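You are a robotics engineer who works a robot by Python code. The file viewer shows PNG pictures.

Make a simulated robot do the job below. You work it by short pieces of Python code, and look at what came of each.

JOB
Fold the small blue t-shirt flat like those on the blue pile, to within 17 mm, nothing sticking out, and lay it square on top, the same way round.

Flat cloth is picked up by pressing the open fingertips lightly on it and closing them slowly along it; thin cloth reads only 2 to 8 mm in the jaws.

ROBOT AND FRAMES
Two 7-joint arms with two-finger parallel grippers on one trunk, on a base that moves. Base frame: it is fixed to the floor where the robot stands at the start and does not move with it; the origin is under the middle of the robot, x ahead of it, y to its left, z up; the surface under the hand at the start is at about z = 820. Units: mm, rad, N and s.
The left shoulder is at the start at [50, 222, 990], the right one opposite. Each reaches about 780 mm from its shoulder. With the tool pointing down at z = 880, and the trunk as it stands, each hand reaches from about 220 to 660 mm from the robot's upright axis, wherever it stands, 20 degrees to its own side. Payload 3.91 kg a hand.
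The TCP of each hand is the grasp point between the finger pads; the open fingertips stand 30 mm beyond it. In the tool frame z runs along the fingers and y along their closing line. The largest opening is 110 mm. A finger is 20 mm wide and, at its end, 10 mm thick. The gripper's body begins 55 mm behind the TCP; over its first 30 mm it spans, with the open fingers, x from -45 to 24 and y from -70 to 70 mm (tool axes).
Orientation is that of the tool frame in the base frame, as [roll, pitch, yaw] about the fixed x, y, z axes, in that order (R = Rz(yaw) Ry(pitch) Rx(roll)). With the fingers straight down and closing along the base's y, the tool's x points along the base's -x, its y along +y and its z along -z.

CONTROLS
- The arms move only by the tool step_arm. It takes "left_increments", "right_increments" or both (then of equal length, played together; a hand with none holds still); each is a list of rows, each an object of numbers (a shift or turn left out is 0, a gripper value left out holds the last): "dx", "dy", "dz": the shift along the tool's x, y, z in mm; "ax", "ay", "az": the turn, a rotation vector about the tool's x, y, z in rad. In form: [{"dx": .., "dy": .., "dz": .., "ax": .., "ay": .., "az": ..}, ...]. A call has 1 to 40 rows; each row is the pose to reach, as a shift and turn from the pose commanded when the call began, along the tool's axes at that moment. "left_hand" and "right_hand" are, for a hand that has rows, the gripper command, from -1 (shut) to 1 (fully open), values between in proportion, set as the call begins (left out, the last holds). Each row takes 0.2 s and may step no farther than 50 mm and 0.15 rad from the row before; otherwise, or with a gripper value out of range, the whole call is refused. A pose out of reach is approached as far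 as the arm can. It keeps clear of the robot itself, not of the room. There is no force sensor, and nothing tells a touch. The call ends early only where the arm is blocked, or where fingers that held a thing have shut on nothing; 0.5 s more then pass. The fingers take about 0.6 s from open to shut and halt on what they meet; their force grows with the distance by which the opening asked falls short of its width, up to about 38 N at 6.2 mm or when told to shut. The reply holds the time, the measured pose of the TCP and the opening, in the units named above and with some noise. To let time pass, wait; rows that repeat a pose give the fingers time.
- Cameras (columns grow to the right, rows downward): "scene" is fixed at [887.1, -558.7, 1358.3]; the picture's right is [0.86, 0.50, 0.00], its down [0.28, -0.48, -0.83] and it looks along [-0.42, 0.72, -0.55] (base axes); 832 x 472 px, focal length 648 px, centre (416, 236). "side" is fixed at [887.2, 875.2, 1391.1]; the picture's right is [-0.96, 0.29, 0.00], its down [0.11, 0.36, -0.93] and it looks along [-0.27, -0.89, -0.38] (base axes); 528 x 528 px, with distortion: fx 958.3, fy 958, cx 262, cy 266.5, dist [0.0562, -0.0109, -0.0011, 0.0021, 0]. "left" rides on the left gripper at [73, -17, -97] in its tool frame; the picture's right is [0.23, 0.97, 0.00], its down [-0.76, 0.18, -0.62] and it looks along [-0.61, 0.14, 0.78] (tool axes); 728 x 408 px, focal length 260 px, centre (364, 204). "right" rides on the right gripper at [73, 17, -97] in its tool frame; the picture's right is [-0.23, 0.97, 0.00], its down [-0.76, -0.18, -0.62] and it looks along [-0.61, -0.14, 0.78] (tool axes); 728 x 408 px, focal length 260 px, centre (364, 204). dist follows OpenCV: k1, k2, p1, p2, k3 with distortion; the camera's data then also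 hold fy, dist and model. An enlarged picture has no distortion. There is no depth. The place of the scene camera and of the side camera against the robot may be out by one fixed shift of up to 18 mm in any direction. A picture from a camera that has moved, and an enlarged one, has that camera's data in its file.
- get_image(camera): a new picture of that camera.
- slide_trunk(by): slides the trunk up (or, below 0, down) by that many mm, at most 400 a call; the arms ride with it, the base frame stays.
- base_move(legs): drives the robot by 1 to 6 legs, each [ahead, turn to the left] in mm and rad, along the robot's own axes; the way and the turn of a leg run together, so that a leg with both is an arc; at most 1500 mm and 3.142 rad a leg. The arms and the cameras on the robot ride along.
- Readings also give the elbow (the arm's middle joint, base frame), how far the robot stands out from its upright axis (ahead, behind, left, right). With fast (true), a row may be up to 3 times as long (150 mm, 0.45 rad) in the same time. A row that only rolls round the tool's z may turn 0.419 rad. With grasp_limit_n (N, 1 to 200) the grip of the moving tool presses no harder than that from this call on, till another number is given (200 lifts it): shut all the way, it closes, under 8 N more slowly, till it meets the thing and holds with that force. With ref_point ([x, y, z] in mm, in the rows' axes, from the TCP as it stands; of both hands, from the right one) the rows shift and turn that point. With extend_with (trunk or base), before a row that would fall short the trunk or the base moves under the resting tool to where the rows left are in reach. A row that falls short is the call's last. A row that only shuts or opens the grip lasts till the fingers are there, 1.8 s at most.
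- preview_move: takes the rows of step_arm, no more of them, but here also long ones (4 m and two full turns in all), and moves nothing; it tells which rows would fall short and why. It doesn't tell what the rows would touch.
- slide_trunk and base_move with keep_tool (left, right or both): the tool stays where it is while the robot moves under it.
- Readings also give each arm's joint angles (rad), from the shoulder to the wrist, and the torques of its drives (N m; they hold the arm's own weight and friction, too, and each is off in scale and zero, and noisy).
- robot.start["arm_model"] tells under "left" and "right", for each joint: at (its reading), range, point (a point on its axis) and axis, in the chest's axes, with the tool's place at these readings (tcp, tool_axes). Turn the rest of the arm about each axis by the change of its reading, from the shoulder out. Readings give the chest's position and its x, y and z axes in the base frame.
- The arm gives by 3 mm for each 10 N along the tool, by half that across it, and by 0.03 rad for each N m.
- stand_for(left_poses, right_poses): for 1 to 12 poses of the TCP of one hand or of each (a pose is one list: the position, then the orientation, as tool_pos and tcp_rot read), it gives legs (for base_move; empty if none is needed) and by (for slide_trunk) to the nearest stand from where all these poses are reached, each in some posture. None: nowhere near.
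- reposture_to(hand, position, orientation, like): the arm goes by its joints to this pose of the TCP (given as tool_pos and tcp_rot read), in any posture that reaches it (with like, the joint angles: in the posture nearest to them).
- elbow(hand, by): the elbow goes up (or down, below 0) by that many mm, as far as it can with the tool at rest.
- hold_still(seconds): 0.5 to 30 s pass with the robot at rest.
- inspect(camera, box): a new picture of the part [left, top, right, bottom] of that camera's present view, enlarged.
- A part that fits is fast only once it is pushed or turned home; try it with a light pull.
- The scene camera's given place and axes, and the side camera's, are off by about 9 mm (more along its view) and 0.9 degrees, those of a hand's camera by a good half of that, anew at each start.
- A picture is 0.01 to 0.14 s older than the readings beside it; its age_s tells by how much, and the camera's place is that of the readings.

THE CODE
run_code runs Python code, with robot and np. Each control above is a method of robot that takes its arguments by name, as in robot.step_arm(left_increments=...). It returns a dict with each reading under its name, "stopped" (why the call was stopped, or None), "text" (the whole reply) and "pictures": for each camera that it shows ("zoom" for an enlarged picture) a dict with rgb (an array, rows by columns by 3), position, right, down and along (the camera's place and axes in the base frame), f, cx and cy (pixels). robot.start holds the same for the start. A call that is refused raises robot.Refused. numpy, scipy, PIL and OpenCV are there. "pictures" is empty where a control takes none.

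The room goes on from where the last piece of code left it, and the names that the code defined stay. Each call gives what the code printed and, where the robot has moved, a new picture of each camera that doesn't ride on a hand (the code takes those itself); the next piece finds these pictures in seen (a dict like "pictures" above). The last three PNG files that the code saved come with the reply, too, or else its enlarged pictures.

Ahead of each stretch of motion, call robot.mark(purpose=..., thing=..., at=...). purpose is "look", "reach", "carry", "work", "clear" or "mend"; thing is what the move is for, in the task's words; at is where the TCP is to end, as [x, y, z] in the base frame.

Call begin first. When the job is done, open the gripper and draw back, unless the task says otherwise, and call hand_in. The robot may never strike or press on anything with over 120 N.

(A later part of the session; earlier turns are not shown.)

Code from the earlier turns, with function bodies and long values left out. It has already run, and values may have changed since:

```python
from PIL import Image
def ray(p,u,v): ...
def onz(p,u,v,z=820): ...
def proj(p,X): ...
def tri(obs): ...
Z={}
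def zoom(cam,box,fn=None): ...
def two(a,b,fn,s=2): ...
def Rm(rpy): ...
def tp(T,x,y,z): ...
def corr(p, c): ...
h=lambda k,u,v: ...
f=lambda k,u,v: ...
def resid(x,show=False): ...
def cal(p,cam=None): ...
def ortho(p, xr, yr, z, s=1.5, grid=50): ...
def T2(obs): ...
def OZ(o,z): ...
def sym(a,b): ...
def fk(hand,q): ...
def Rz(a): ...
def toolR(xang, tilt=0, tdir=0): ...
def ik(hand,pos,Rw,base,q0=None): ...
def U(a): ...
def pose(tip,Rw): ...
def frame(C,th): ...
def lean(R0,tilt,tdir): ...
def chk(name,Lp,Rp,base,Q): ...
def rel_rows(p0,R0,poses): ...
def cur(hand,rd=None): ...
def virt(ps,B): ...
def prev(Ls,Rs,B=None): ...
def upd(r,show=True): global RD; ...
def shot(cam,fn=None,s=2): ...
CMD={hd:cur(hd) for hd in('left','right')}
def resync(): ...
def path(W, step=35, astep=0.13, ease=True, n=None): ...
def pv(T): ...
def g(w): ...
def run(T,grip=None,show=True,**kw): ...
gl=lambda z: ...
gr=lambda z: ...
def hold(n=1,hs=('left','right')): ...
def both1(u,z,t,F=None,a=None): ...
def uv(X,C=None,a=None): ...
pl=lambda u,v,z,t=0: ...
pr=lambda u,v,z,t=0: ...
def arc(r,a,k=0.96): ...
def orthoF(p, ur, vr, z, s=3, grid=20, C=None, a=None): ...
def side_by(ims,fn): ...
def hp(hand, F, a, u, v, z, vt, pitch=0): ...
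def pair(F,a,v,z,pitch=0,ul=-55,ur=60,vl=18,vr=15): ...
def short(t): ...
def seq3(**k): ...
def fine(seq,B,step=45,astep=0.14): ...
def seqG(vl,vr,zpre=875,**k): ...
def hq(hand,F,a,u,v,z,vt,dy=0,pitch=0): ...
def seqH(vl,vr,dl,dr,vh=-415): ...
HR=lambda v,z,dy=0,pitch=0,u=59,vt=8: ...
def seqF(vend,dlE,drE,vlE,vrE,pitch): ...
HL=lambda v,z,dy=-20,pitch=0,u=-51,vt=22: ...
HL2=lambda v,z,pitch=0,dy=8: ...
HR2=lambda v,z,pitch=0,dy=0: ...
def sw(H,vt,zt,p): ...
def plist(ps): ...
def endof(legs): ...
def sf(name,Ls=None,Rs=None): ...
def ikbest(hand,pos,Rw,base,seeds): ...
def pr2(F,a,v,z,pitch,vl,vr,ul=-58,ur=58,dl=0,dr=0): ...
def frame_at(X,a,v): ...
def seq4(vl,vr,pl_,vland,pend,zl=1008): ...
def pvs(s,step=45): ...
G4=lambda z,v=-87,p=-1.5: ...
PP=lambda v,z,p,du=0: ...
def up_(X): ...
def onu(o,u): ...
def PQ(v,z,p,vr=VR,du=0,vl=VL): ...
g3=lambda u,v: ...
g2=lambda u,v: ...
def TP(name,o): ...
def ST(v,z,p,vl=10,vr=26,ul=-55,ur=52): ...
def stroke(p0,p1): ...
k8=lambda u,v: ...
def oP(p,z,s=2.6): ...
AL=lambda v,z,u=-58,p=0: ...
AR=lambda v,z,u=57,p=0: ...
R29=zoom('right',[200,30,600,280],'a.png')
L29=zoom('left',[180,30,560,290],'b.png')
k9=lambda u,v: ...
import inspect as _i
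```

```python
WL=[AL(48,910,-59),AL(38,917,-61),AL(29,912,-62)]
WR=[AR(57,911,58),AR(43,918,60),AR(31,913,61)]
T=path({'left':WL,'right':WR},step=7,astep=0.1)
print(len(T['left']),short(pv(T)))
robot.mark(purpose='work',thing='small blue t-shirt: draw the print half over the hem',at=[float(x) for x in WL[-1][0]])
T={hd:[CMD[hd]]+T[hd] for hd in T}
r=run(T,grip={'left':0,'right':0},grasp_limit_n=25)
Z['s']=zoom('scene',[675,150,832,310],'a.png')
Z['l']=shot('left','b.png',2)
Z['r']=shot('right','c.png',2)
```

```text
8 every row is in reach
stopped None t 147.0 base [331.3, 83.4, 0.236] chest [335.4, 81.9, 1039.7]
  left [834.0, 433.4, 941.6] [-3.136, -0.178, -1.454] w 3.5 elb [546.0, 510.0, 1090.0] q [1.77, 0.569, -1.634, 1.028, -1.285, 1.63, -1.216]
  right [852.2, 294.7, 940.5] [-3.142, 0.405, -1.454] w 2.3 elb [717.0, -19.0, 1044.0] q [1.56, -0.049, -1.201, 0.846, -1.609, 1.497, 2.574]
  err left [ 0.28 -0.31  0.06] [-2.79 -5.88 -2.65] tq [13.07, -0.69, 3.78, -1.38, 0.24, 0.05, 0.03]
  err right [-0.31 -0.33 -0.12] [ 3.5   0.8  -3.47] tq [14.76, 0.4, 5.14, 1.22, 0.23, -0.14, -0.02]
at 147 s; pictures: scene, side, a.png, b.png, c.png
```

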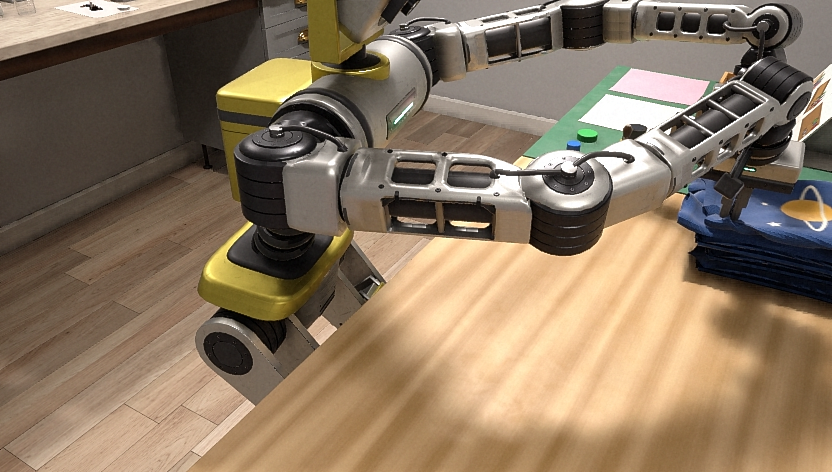

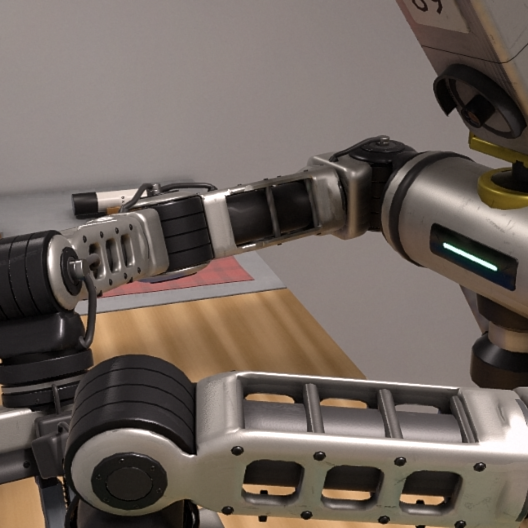

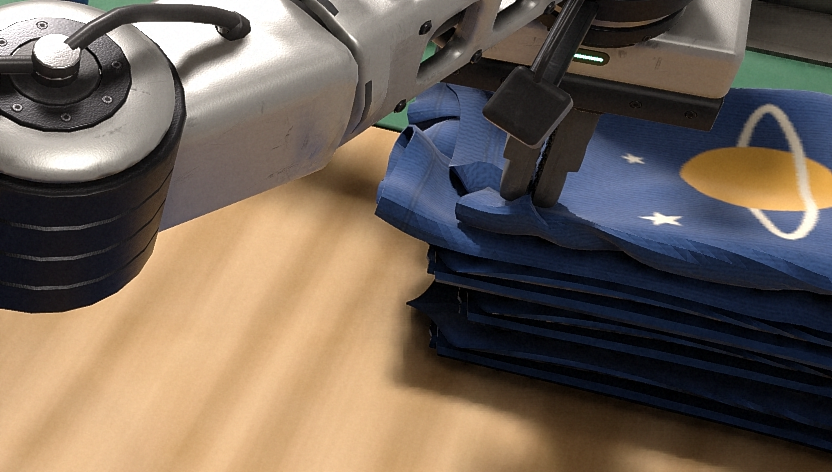

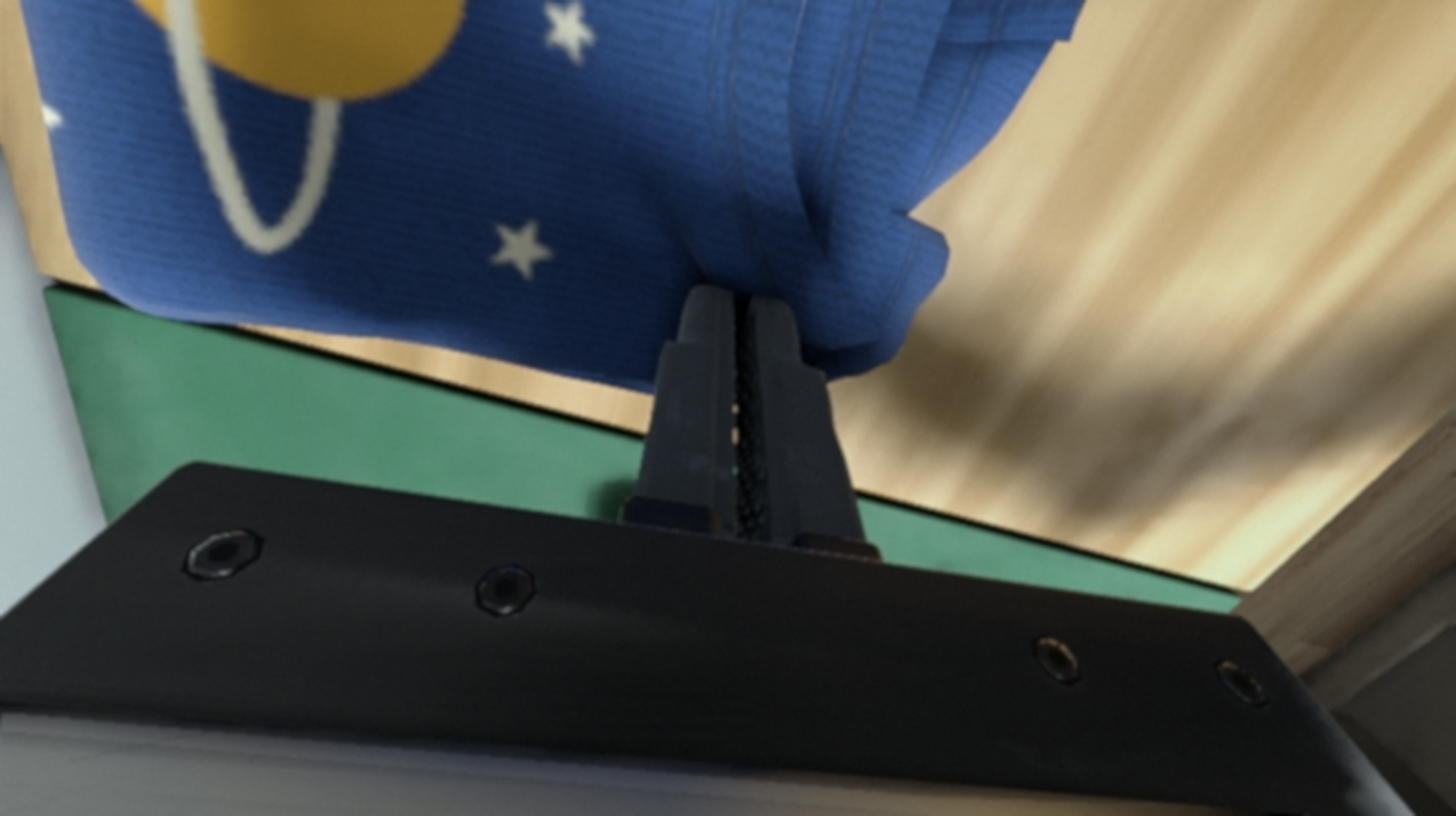

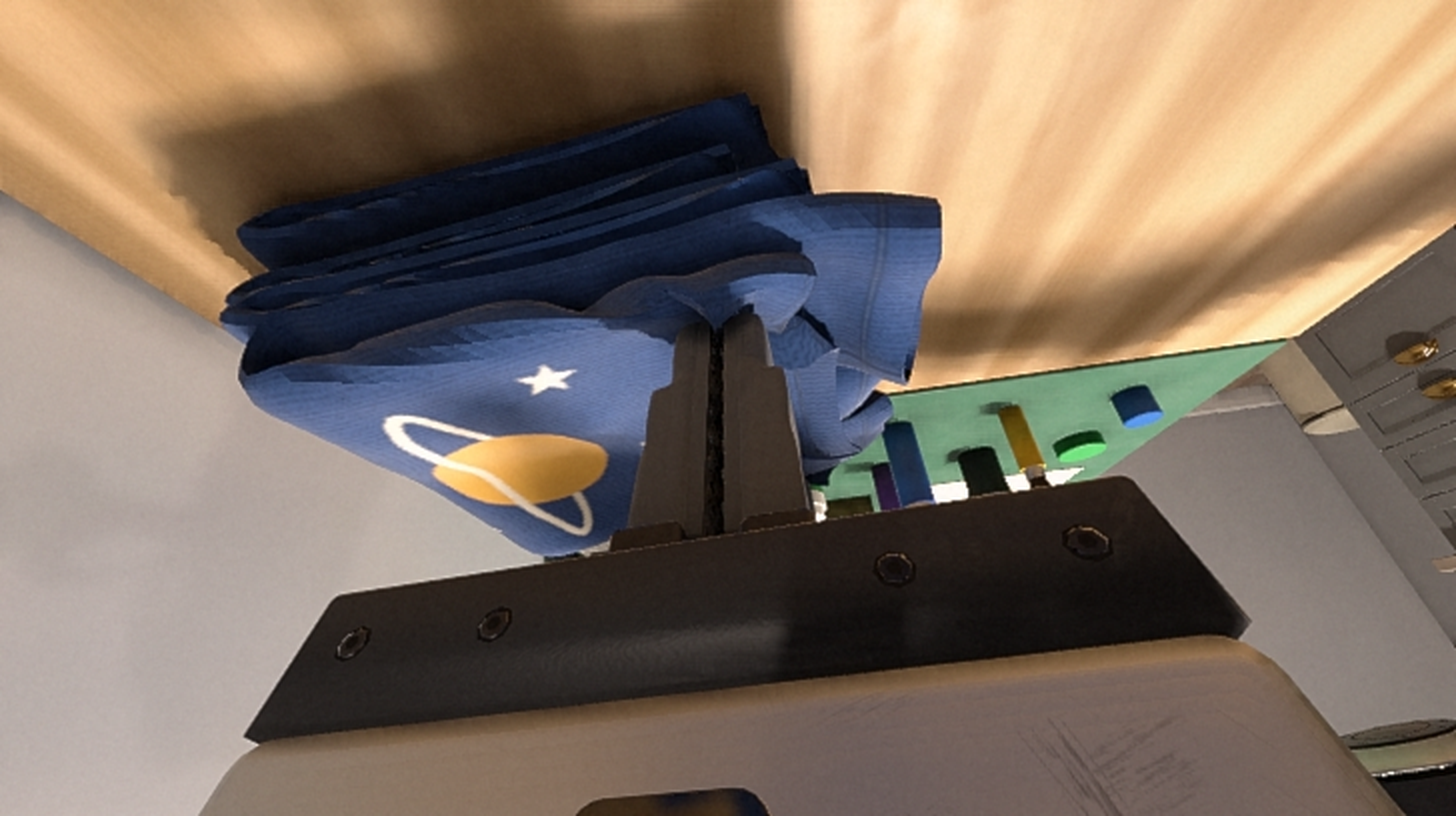

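```python
TP('starR',[f('s',660,218),h('r',547,380)])
TP('small star',[f('s',633,159),h('l',568,32)])
TP('hemR',[f('s',377,212),h('r',940,203)])
TP('shR',[f('s',457,208),h('r',815,268)])
for z in (908,912,916): print('starL',z,up_(OZ(h('l',520,250),z)), 'fold',up_(OZ(h('l',45,150),z-5)),up_(OZ(h('l',75,255),z-5)))
print('foldR',up_(onu(h('r',242,372),80)), 'top shirt fold',up_(onu(h('r',224,300),85)),'mid',up_(onu(h('r',220,320),85)))
Z['s2']=zoom('scene',[732,170,832,310],'a.png')
side_by([oP(Z['l'],910),oP(Z['r'],910),oP(Z['s'],910)],'b.png')
```

```text
starR [ 57.5  87.6 909.4] [array([-1.1,  1.3]), array([-0.3,  1.2])]
small star [ -8.1  77.3 905.2] [array([-0.5, -0. ]), array([-0.5, -0.2])]
hemR [ 81.3 -30.9 896.1] [array([-1. , -1.6]), array([-1.4, -1. ])]
shR [ 76.3   2.4 904. ] [array([-1.4, -1. ]), array([-1.4, -0.3])]
starL 908 [-54.2  84.3 908. ] fold [-55.8 189.8 903. ] [-79.9 191.4 903. ]
starL 912 [-53.1  83.1 912. ] fold [-54.7 185.5 907. ] [-78.  187.1 907. ]
starL 916 [-52.   81.9 916. ] fold [-53.6 181.2 911. ] [-76.2 182.7 911. ]
foldR [ 80.  177.1 898.6] top shirt fold [ 85.  189.6 870.7] mid [ 85.  187.3 879.6]
at 147 s; pictures: a.png, b.png
```

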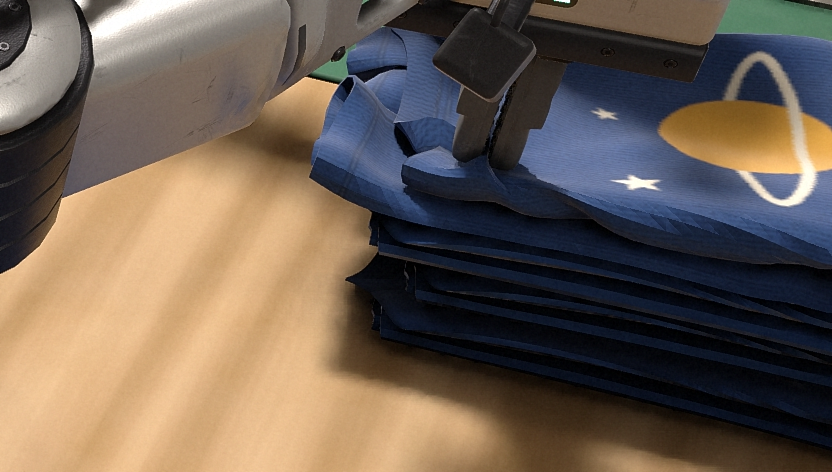

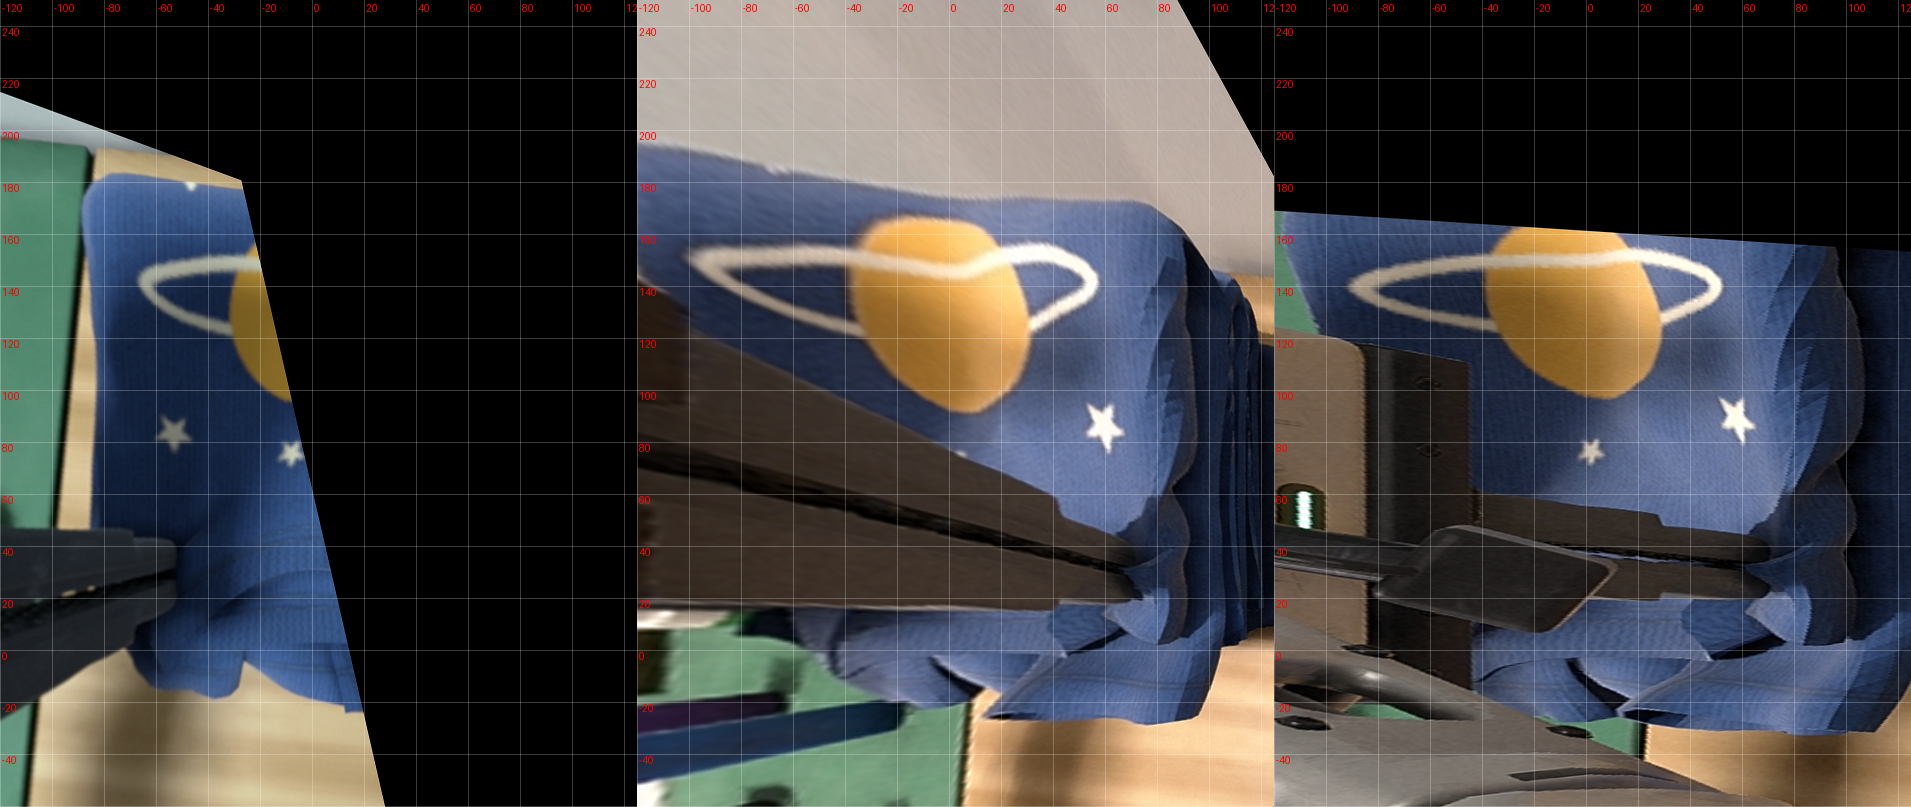

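```python
robot.mark(purpose='work',thing='small blue t-shirt: smooth the shoulders flat',at=[float(x) for x in AL(8,898,-62)[0]])
T=path({'left':[AL(30,899,-62)],'right':[AR(31,900,61)]},step=7,n=2,ease=False)
r=run(T,show=False)
for w,dv in ((17,7),(31,14),(47,22)):
    T={'left':[AL(30-dv,898.5,-62)],'right':[AR(31-dv,899.5,61)]}
    r=run(T,grip={'left':w,'right':w},show=(w==47))
    print(r['t'],r['left_grip_width'],r['right_grip_width'],r['stopped'])
Z['s']=zoom('scene',[675,150,832,310],'a.png')
Z['l']=shot('left','b.png',2)
Z['r']=shot('right','c.png',2)
```

```text
149.0 14.8 17.2 None
149.9 30.8 31.2 None
stopped None t 150.8 base [331.3, 83.4, 0.236] chest [335.4, 81.9, 1040.0]
  left [813.0, 431.4, 928.2] [-3.14, -0.18, -1.449] w 46.8 elb [528.0, 528.0, 1088.0] q [1.773, 0.656, -1.669, 1.189, -1.269, 1.581, -1.15]
  right [830.9, 292.4, 927.1] [-3.14, 0.405, -1.454] w 47.2 elb [722.0, -36.0, 1030.0] q [1.515, 0.01, -1.22, 1.021, -1.627, 1.475, 2.677]
  err left [0.13 0.22 0.16] [-5.24 -2.22  1.65] tq [12.78, -1.26, 4.09, -1.32, 0.38, 0.12, 0.06]
  err right [ 0.23  0.01 -0.02] [ 3.72 -1.03 -4.26] tq [14.1, -0.23, 5.72, 1.05, 0.22, -0.14, -0.1]
150.8 46.8 47.2 None
at 152 s; pictures: scene, side, a.png, b.png, c.png
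```

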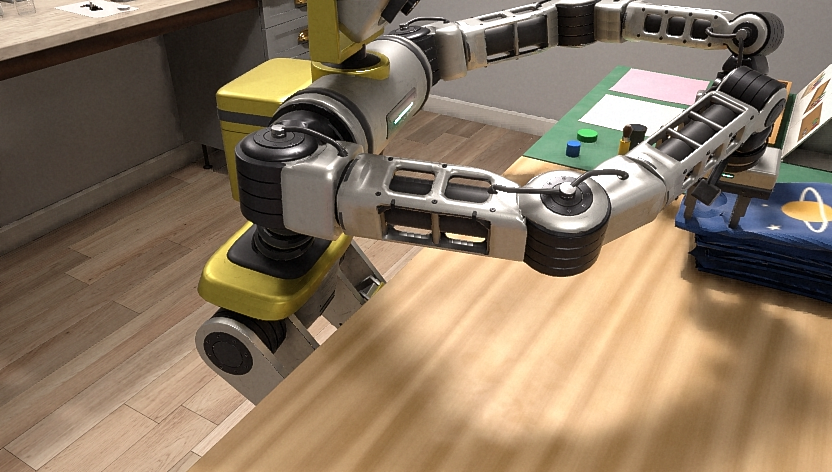

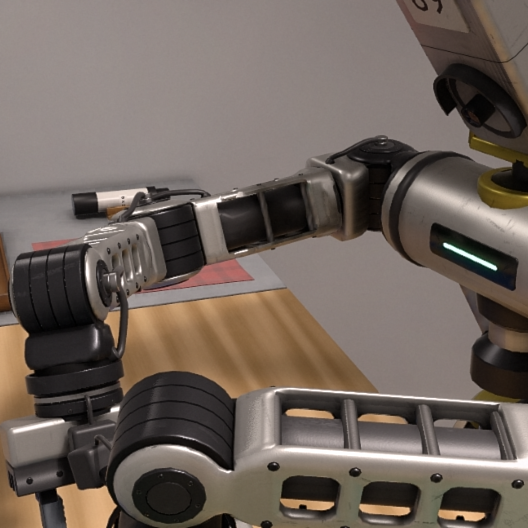

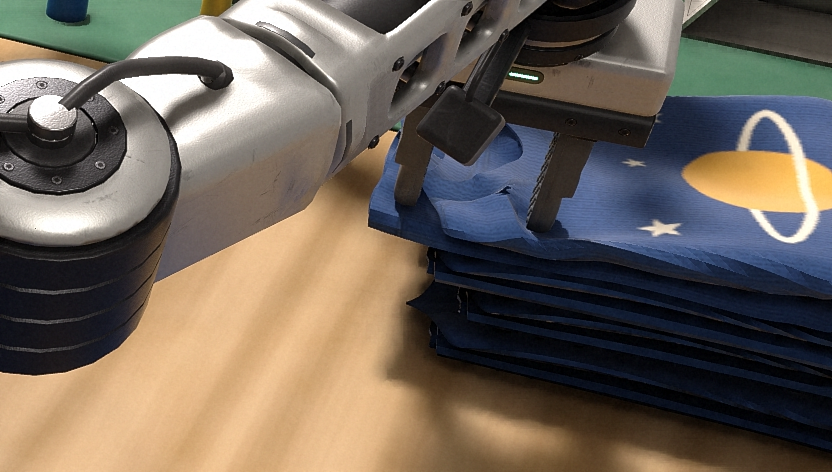

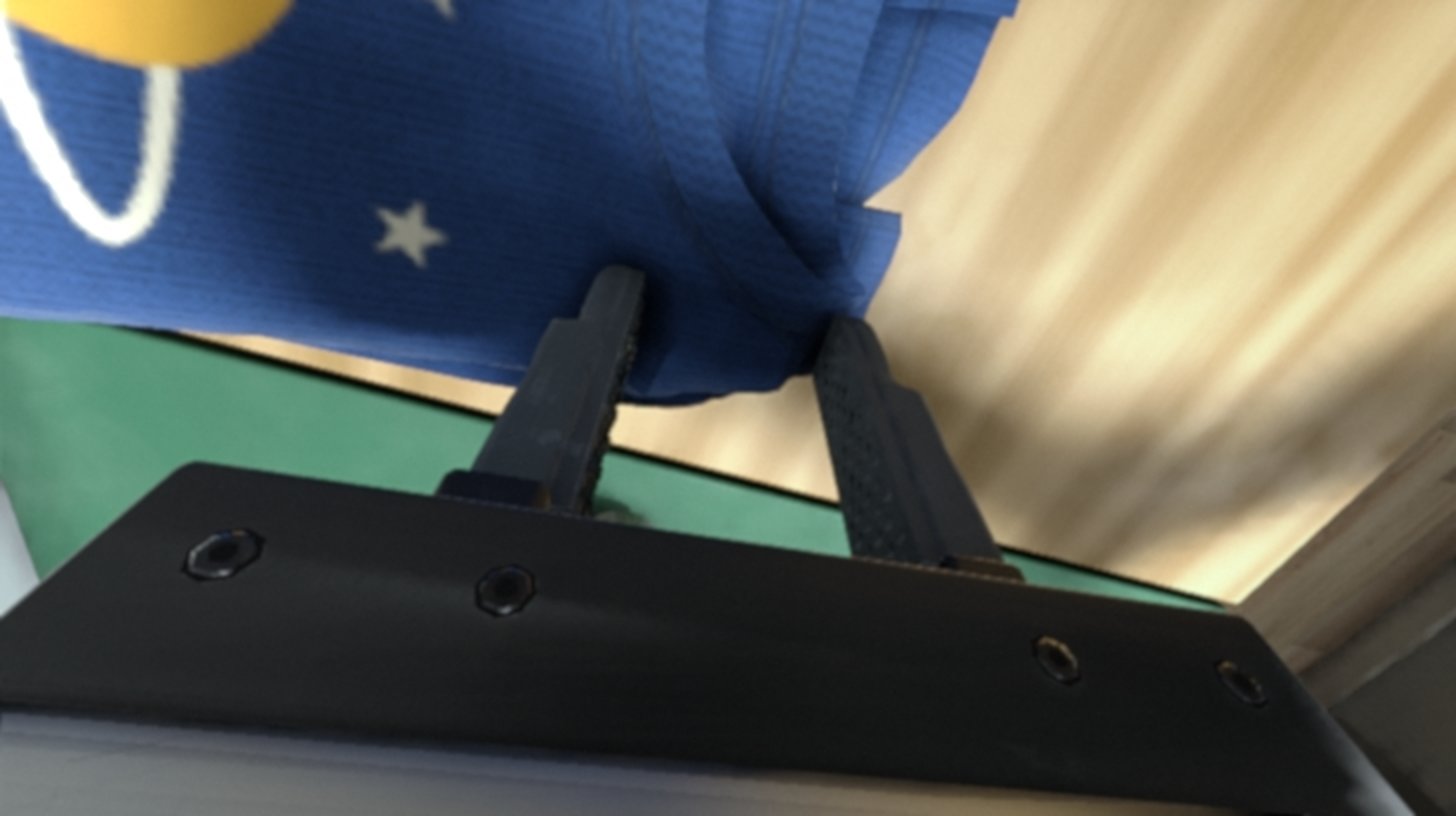

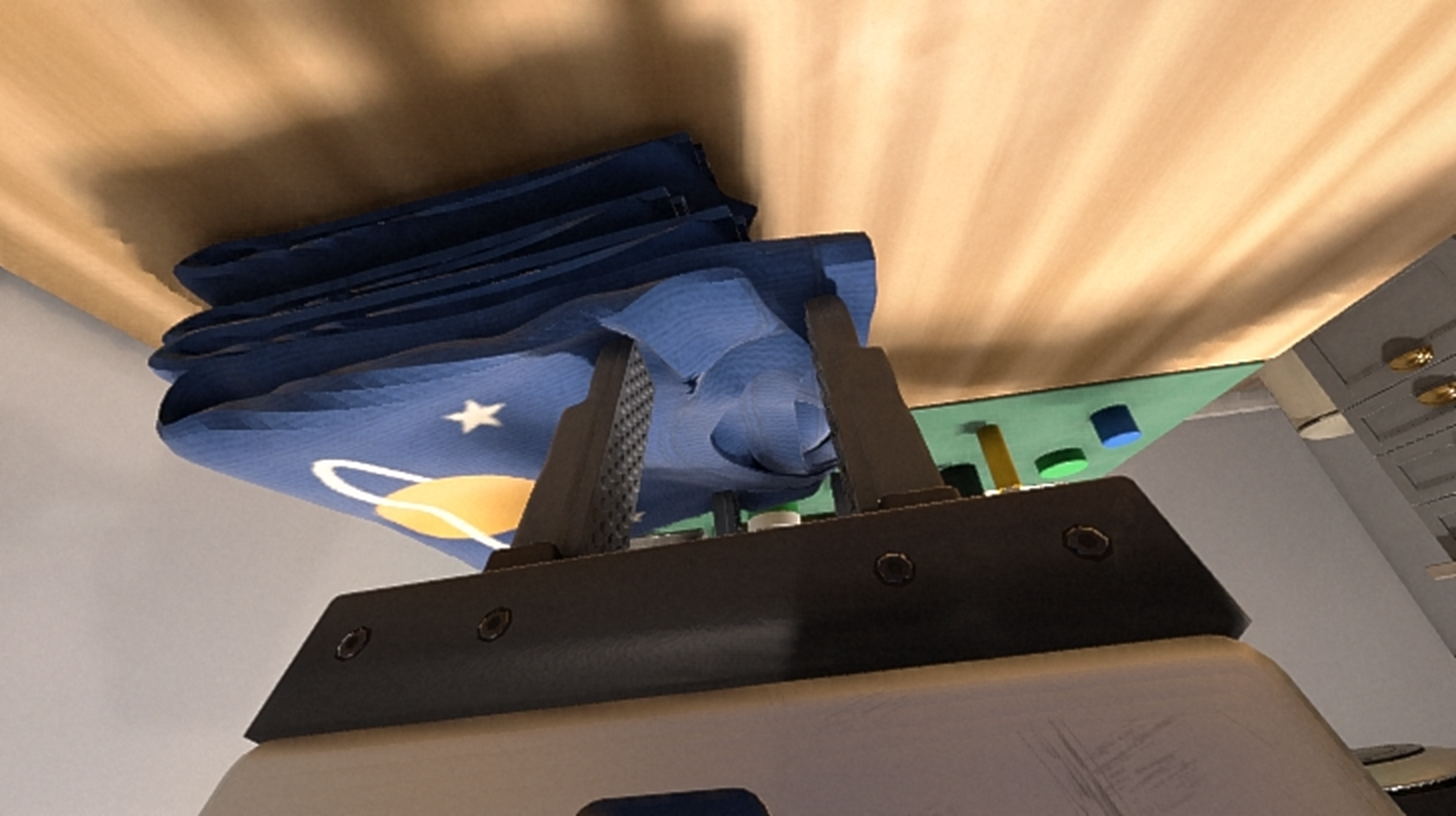

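```python
WL=[AL(7,922,-62,3),AL(-15,950,-62,22),AL(-45,955,-62,40)]
WR=[AR(8,923,61,3),AR(-15,951,61,22),AR(-45,956,61,40)]
T=path({'left':WL,'right':WR},step=25,astep=0.12)
print(len(T['left']),short(pv(T)))
robot.mark(purpose='reach',thing='small blue t-shirt: near end of the folded packet',at=[float(x) for x in WL[-1][0]])
r=run(T)
Z['s']=zoom('scene',[675,150,832,310],'a.png')
Z['l']=shot('left','b.png',2)
Z['r']=shot('right','c.png',2)
```

```text
8 every row is in reach
stopped None t 154.1 base [331.3, 83.4, 0.236] chest [335.5, 82.0, 1040.1]
  left [741.1, 422.5, 977.7] [-2.435, -0.136, -1.564] w 46.8 elb [382.0, 601.0, 1076.0] q [1.874, 1.21, -1.627, 2.103, -1.735, 1.094, -0.782]
  right [759.1, 283.4, 977.9] [-2.402, 0.309, -1.183] w 47.2 elb [723.0, -57.0, 988.0] q [1.367, 0.075, -1.134, 1.812, -2.409, 1.644, 3.009]
  err left [-0.3  -0.04  0.07] [-2.58 -0.92 -0.65] tq [8.11, -3.65, 4.51, -1.81, 0.02, -0.25, 0.04]
  err right [-0.34 -0.37  0.75] [4.8  1.52 0.88] tq [12.22, -1.37, 6.33, 0.63, -0.48, -0.33, -0.11]
at 154 s; pictures: scene, side, a.png, b.png, c.png
```

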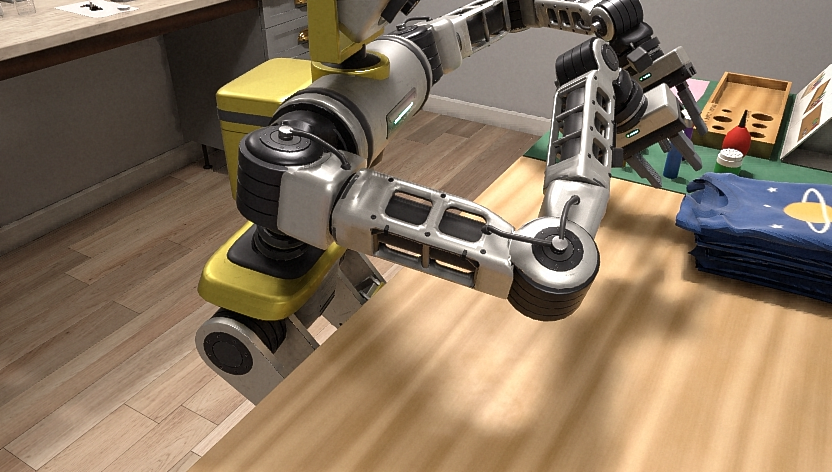

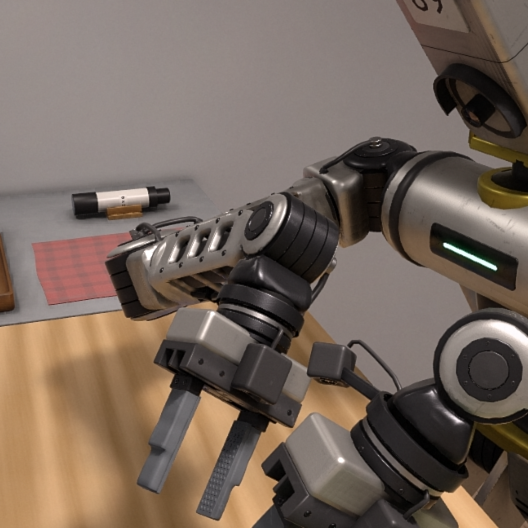

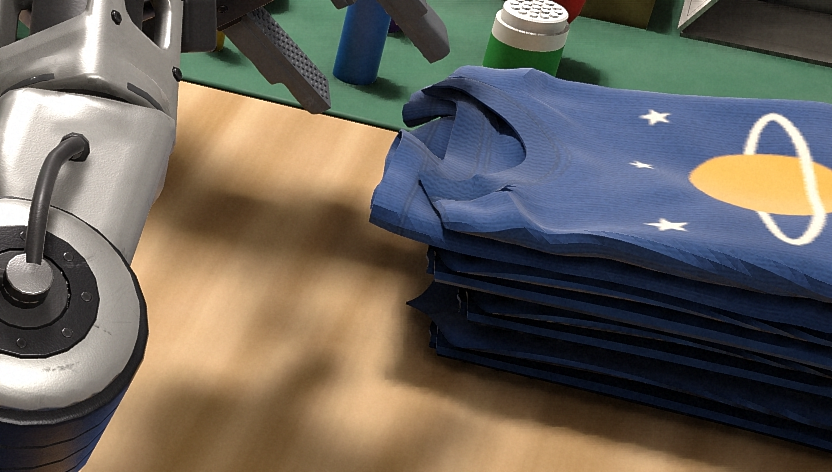

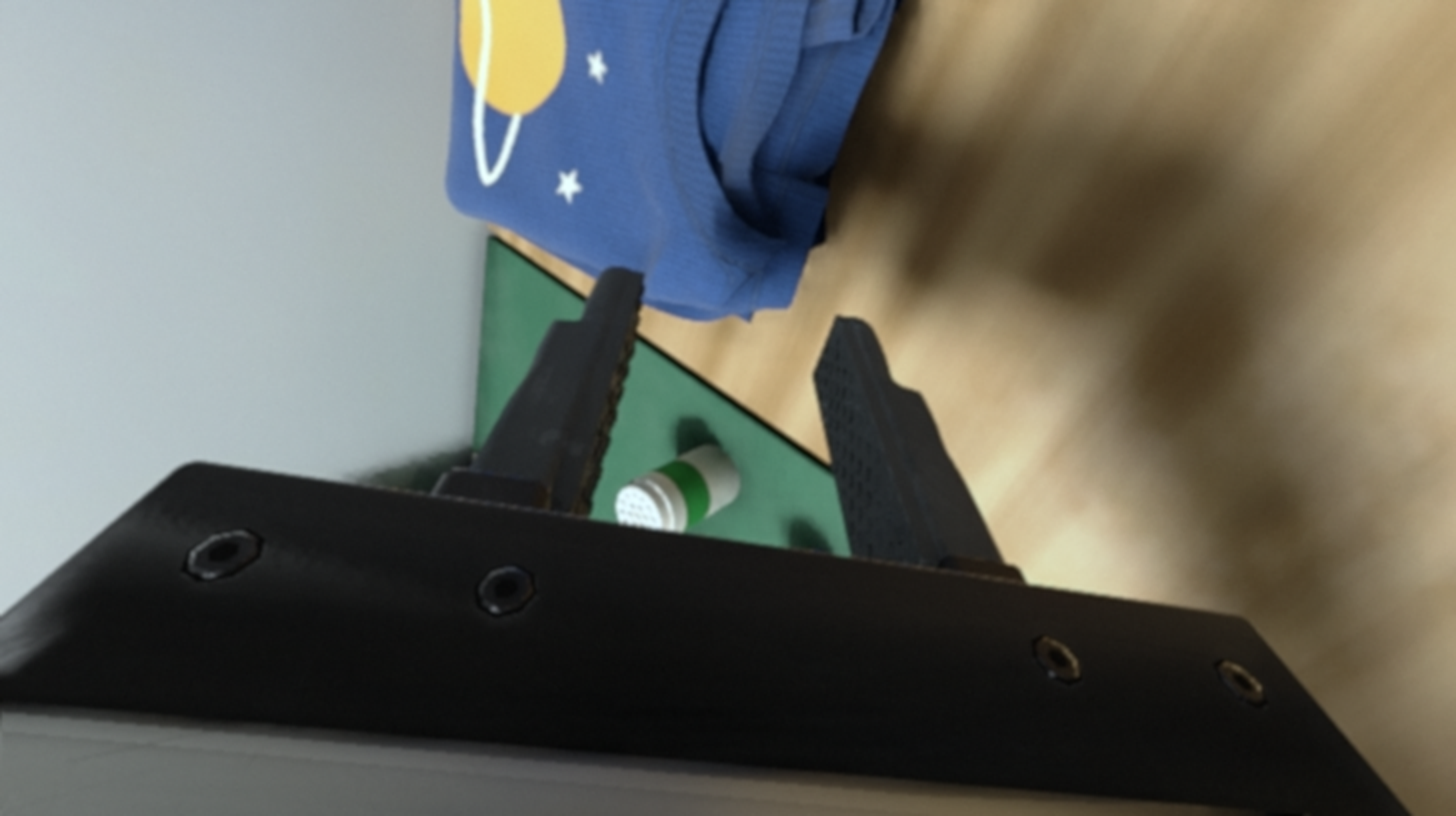

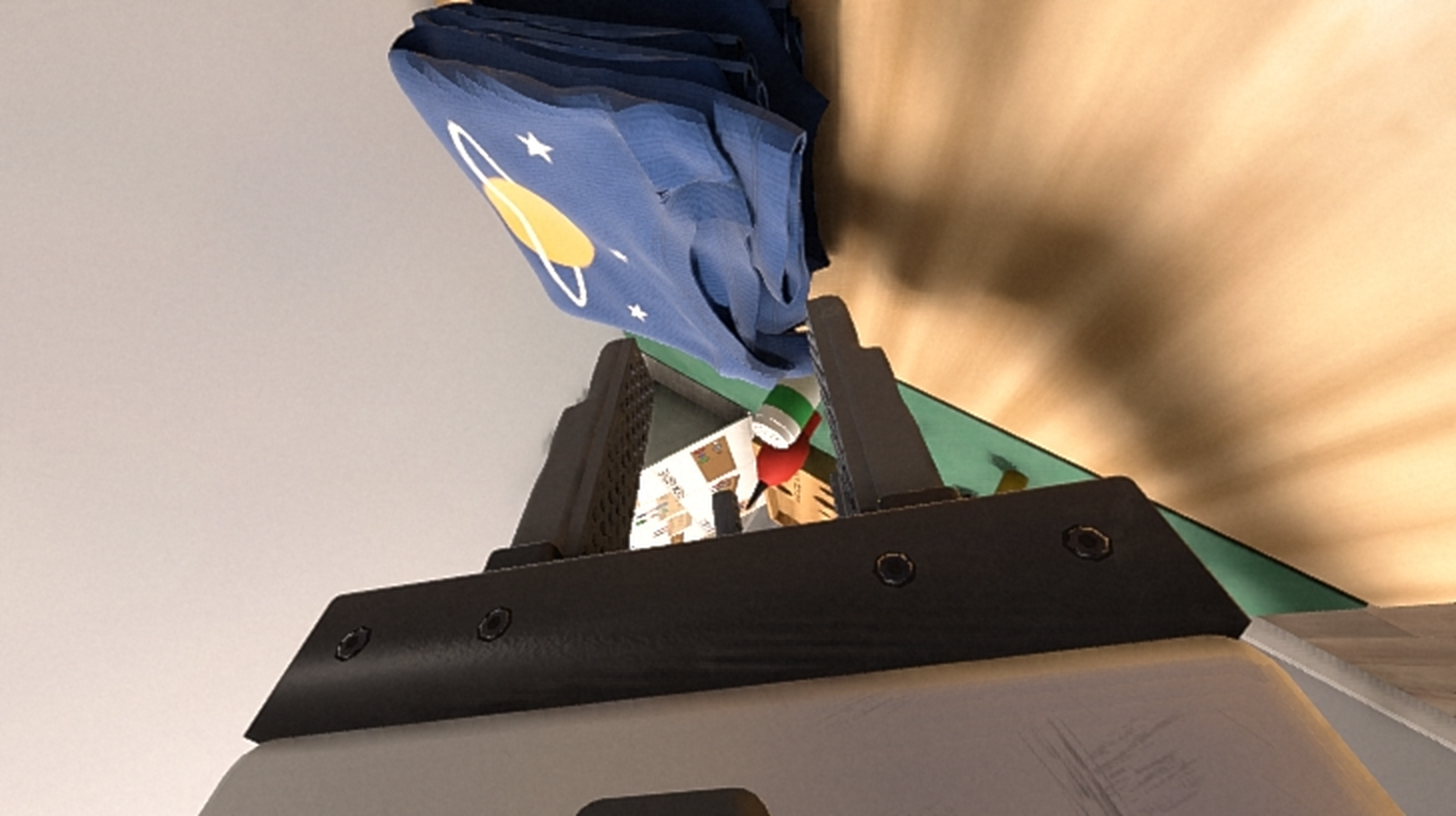

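```python
Z['s3']=zoom('scene',[665,160,775,260],'a.png')
Z['l3']=zoom('left',[290,0,470,180],'b.png')
Z['r3']=zoom('right',[290,20,440,210],'c.png')
for k in('s3','l3','r3'): print(Z[k]['rgb'].shape)
```

```text
(472, 832, 3)
(408, 728, 3)
(408, 728, 3)
at 154 s; pictures: a.png, b.png, c.png
```

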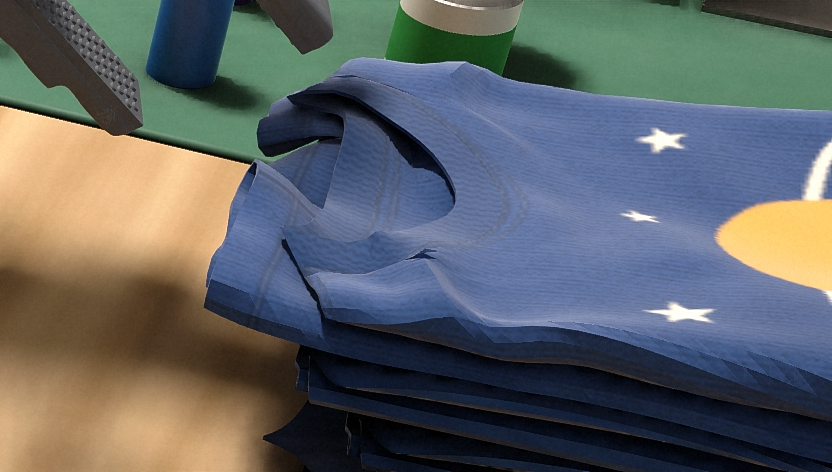

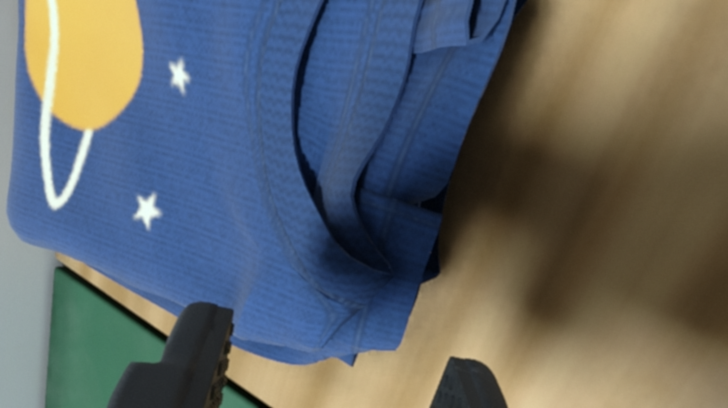

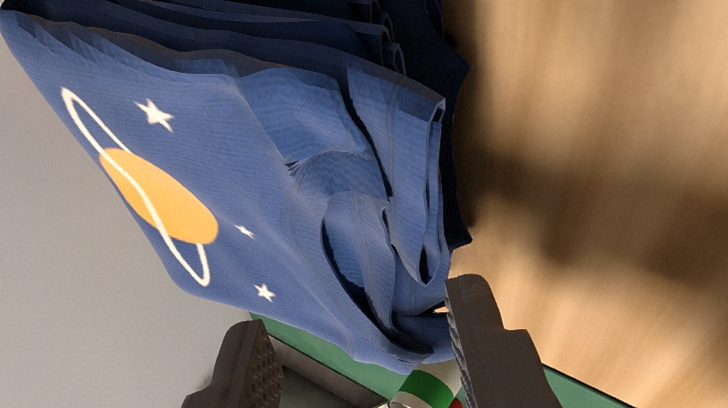

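```python
TP('peakR',[f('s3',283,240),f('r3',388,205)])
TP('shR',[f('s3',326,318),f('r3',335,78)])
TP('hemR',[f('s3',205,305),f('r3',443,102)])
TP('flap',[f('s3',255,162),f('r3',425,285)])
TP('peakL',[f('s3',288,97),f('l3',390,270),f('r3',432,352)])
TP('hemL',[f('s3',260,125),f('l3',397,348)])
TP('starR',[f('s3',680,313),f('r3',156,115)])
TP('starL',[f('s3',662,140),f('l3',148,211),f('r3',265,292)])
TP('small',[f('s3',640,216),f('l3',179,76),f('r3',245,231)])
TP('ridgeR',[f('s3',425,255),f('r3',292,165)])
TP('ringL',[f('s',770,116),f('l3',56,208),f('r3',204,284)])
TP('ringR',[f('s',803,244),f('r3',64,90)])
TP('neckfront',[f('s3',455,200),f('l3',296,100)])
side_by([oP(Z['l'],903),oP(Z['r'],903),oP(Z['s'],903)],'b.png')
```

```text
peakR [ 41.5 -14.8 898. ] [array([ 3.3, -4.7]), array([ 3.2, -3.9])]
shR [ 81.4   0.4 894.3] [array([-0.7,  0.8]), array([-0.7,  0.8])]
hemR [ 76.1 -32.5 887.3] [array([-0.3,  0.3]), array([-0.3,  0.3])]
flap [  9.2 -28.3 904.3] [array([ 0. , -0.1]), array([ 0., -0.])]
peakL [-45.9 -23.1 902.9] [array([-0.5, -1.1]), array([2.5, 1.4]), array([-1.9, -1. ])]
hemL [-71.6 -25.1 881.2] [array([13. , -4.8]), array([12.6,  0.3])]
starR [ 55.2  91.8 905.8] [array([-0.5,  0.9]), array([-0.3,  0.6])]
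starL [-55.5  86.  907.1] [array([-3.4,  1. ]), array([-1. ,  1.7]), array([-1.5, -0.8])]
small [ -9.3  81.2 902.1] [array([-3.6,  0.8]), array([-0.7,  2.1]), array([-1.9, -0.8])]
ridgeR [ 49.9  23.1 904.3] [array([-1.4,  2.3]), array([-1.2,  1.8])]
ringL [-66.5 136.4 914.5] [array([-1.3, -0.1]), array([-0.5,  1.3]), array([-0.9, -1. ])]
ringR [ 58.  145.5 911.2] [array([-0.8,  1.6]), array([-0.7,  1.6])]
neckfront [ -7.9  31.1 896.4] [array([-0.2,  0.1]), array([-0.2,  0. ])]
at 154 s; pictures: b.png
```

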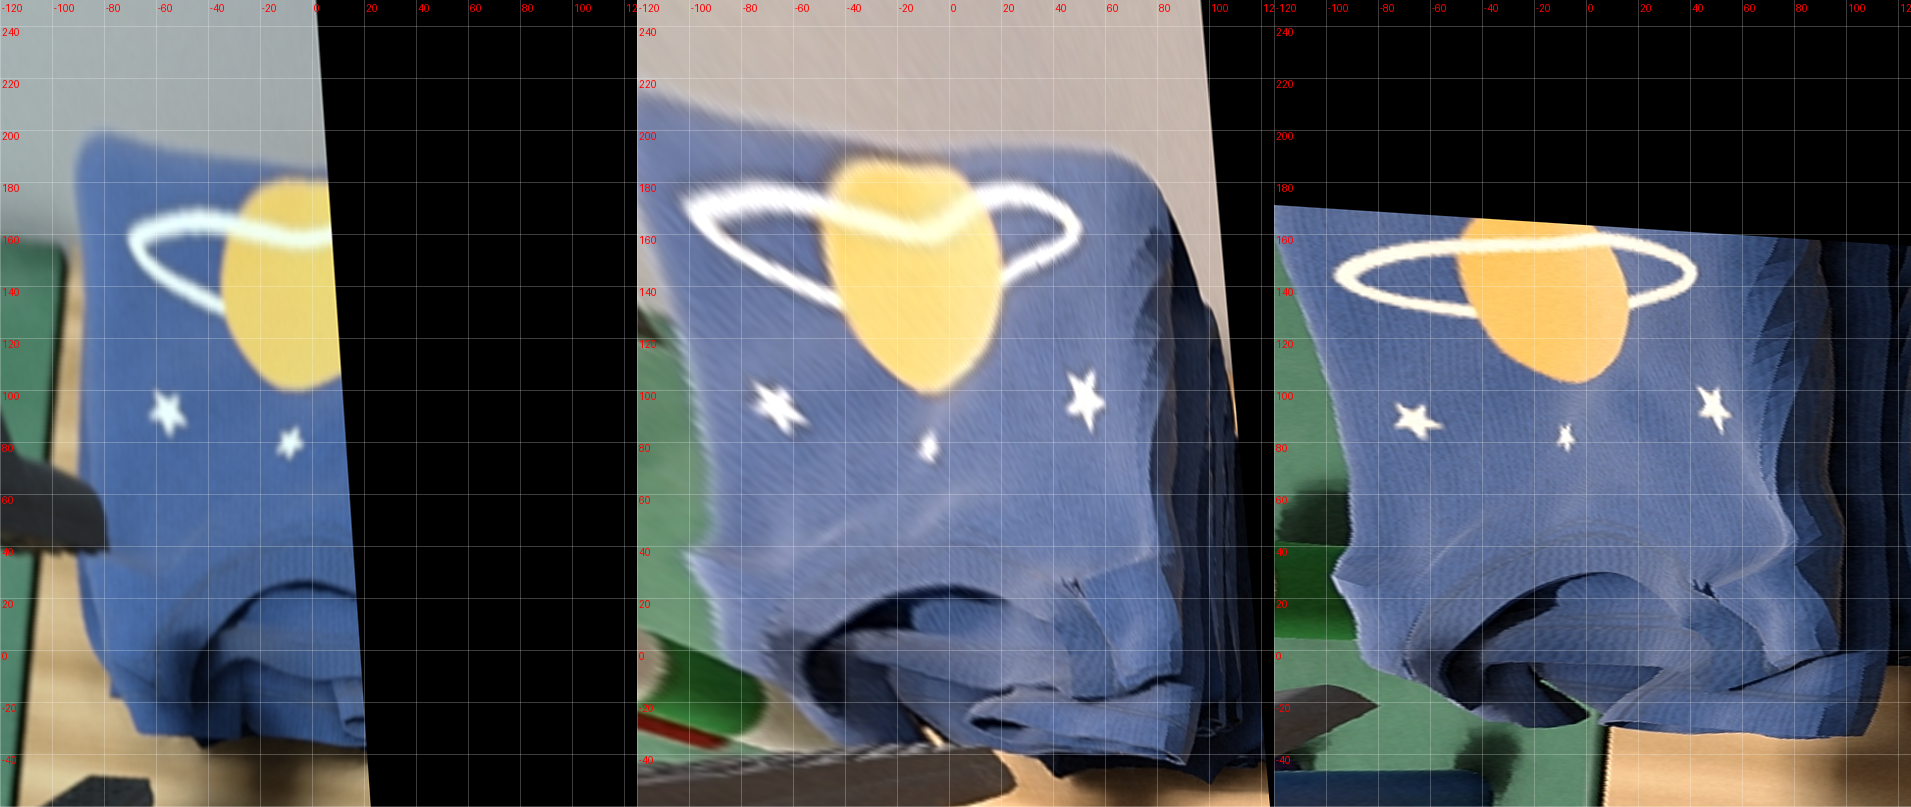

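```python
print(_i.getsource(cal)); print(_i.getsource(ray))
print({k:(v if k!='rgb' else v.shape) for k,v in Z['r'].items()})
def vcam(P,ref,Pref):
    # virtual hand camera at pose P from the picture ref taken at pose Pref
    D=P[1]@Pref[1].T
    q={k:v for k,v in ref.items()}
    q['position']=P[0]+D@(np.array(ref['position'])-Pref[0])
    for k in('right','down','along'): q[k]=D@np.array(ref[k])
    return q
Pr=cur('right')
c145=vcam(AR(60,899),Z['r'],Pr); c147=vcam((np.array([852.2,294.7,940.5]),Rm([-3.142,0.405,-1.454])),Z['r'],Pr); c152=vcam((np.array([830.9,292.4,927.1]),Rm([-3.14,0.405,-1.454])),Z['r'],Pr)
o=lambda c,u,v:(c,u/2,v/2)
try:
    TP('top nose',[o(c145,268,322),o(c147,220,318),o(c152,148,362),h('r',412,18)])
    TP('mid nose',[o(c145,268,297),o(c147,224,298),o(c152,162,338)])
    TP('bot nose',[o(c145,281,228),o(c147,237,232),o(c152,174,272)])
    TP('packet nose',[o(c147,240,372),o(c152,158,428),h('r',388,58)])
except Exception as e: print(e)
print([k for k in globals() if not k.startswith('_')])
```

```text
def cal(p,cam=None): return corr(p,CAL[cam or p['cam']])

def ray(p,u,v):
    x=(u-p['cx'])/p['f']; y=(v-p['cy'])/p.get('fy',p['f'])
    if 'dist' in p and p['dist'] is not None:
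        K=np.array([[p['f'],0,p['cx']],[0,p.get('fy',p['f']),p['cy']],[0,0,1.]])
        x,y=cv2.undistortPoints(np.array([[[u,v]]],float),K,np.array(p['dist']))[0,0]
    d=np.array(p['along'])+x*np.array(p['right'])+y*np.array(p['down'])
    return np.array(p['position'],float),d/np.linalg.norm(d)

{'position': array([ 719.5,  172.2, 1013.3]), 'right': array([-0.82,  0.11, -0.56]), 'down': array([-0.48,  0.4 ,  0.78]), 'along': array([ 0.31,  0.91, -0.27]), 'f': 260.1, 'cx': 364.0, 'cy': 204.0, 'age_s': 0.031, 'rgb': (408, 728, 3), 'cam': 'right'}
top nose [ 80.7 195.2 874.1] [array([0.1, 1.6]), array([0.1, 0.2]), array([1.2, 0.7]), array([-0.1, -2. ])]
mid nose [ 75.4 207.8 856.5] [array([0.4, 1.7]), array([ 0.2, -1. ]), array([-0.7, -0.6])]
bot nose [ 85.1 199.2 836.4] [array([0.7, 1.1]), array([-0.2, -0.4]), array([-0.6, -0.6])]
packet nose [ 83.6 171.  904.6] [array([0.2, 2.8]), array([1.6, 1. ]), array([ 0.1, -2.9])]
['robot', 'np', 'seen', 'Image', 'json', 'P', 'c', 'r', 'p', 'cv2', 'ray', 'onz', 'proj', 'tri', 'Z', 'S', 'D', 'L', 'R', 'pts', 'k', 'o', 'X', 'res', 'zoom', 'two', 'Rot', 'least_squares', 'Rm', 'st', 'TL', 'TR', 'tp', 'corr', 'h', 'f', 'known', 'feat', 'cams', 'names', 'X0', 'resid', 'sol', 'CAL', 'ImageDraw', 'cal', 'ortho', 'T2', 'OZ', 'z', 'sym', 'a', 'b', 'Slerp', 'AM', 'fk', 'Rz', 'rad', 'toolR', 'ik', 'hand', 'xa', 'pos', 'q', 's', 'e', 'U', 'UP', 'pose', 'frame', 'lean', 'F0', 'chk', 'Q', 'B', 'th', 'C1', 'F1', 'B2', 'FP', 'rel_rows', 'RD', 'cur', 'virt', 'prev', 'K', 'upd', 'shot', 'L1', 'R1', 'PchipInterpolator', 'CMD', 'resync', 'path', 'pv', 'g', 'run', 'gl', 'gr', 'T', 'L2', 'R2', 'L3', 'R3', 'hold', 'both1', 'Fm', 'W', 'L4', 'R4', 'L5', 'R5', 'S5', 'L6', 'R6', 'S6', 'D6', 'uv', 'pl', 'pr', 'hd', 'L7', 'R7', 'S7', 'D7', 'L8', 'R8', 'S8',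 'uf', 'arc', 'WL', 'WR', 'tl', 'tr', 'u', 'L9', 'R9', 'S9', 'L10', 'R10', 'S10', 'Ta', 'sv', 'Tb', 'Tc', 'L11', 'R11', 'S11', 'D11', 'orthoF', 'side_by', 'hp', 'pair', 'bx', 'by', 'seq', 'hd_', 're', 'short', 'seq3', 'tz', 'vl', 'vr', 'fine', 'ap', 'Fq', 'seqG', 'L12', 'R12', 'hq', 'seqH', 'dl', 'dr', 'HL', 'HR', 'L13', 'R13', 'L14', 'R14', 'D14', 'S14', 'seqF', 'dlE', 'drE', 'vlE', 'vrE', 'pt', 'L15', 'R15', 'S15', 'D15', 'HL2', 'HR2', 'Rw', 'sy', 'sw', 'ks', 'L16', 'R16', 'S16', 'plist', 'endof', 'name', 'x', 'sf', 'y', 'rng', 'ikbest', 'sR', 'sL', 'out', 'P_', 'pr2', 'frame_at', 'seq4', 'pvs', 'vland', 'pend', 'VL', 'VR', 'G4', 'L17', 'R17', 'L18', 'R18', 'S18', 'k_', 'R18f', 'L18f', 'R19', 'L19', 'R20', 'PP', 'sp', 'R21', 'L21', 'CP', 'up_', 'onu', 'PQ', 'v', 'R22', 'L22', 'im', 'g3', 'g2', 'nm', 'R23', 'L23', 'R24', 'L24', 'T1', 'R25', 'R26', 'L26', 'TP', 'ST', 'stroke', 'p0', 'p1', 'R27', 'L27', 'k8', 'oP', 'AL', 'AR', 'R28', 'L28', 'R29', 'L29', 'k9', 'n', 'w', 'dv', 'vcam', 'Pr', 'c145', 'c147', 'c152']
at 154 s; pictures: none, as the robot has not moved
```

```python
st0=robot.start['pictures']
for k in st0: st0[k]['cam']=k
ortho(Z['body'],(450,1000),(-450,250),823,1.5,50).save('a.png')
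side_by([oP(Z['Lp'],883),oP(Z['sp2'],883)],'b.png')
Image.fromarray(Z['sp2']['rgb']).save('c.png')
```

```text
at 154 s; pictures: a.png, b.png, c.png
```

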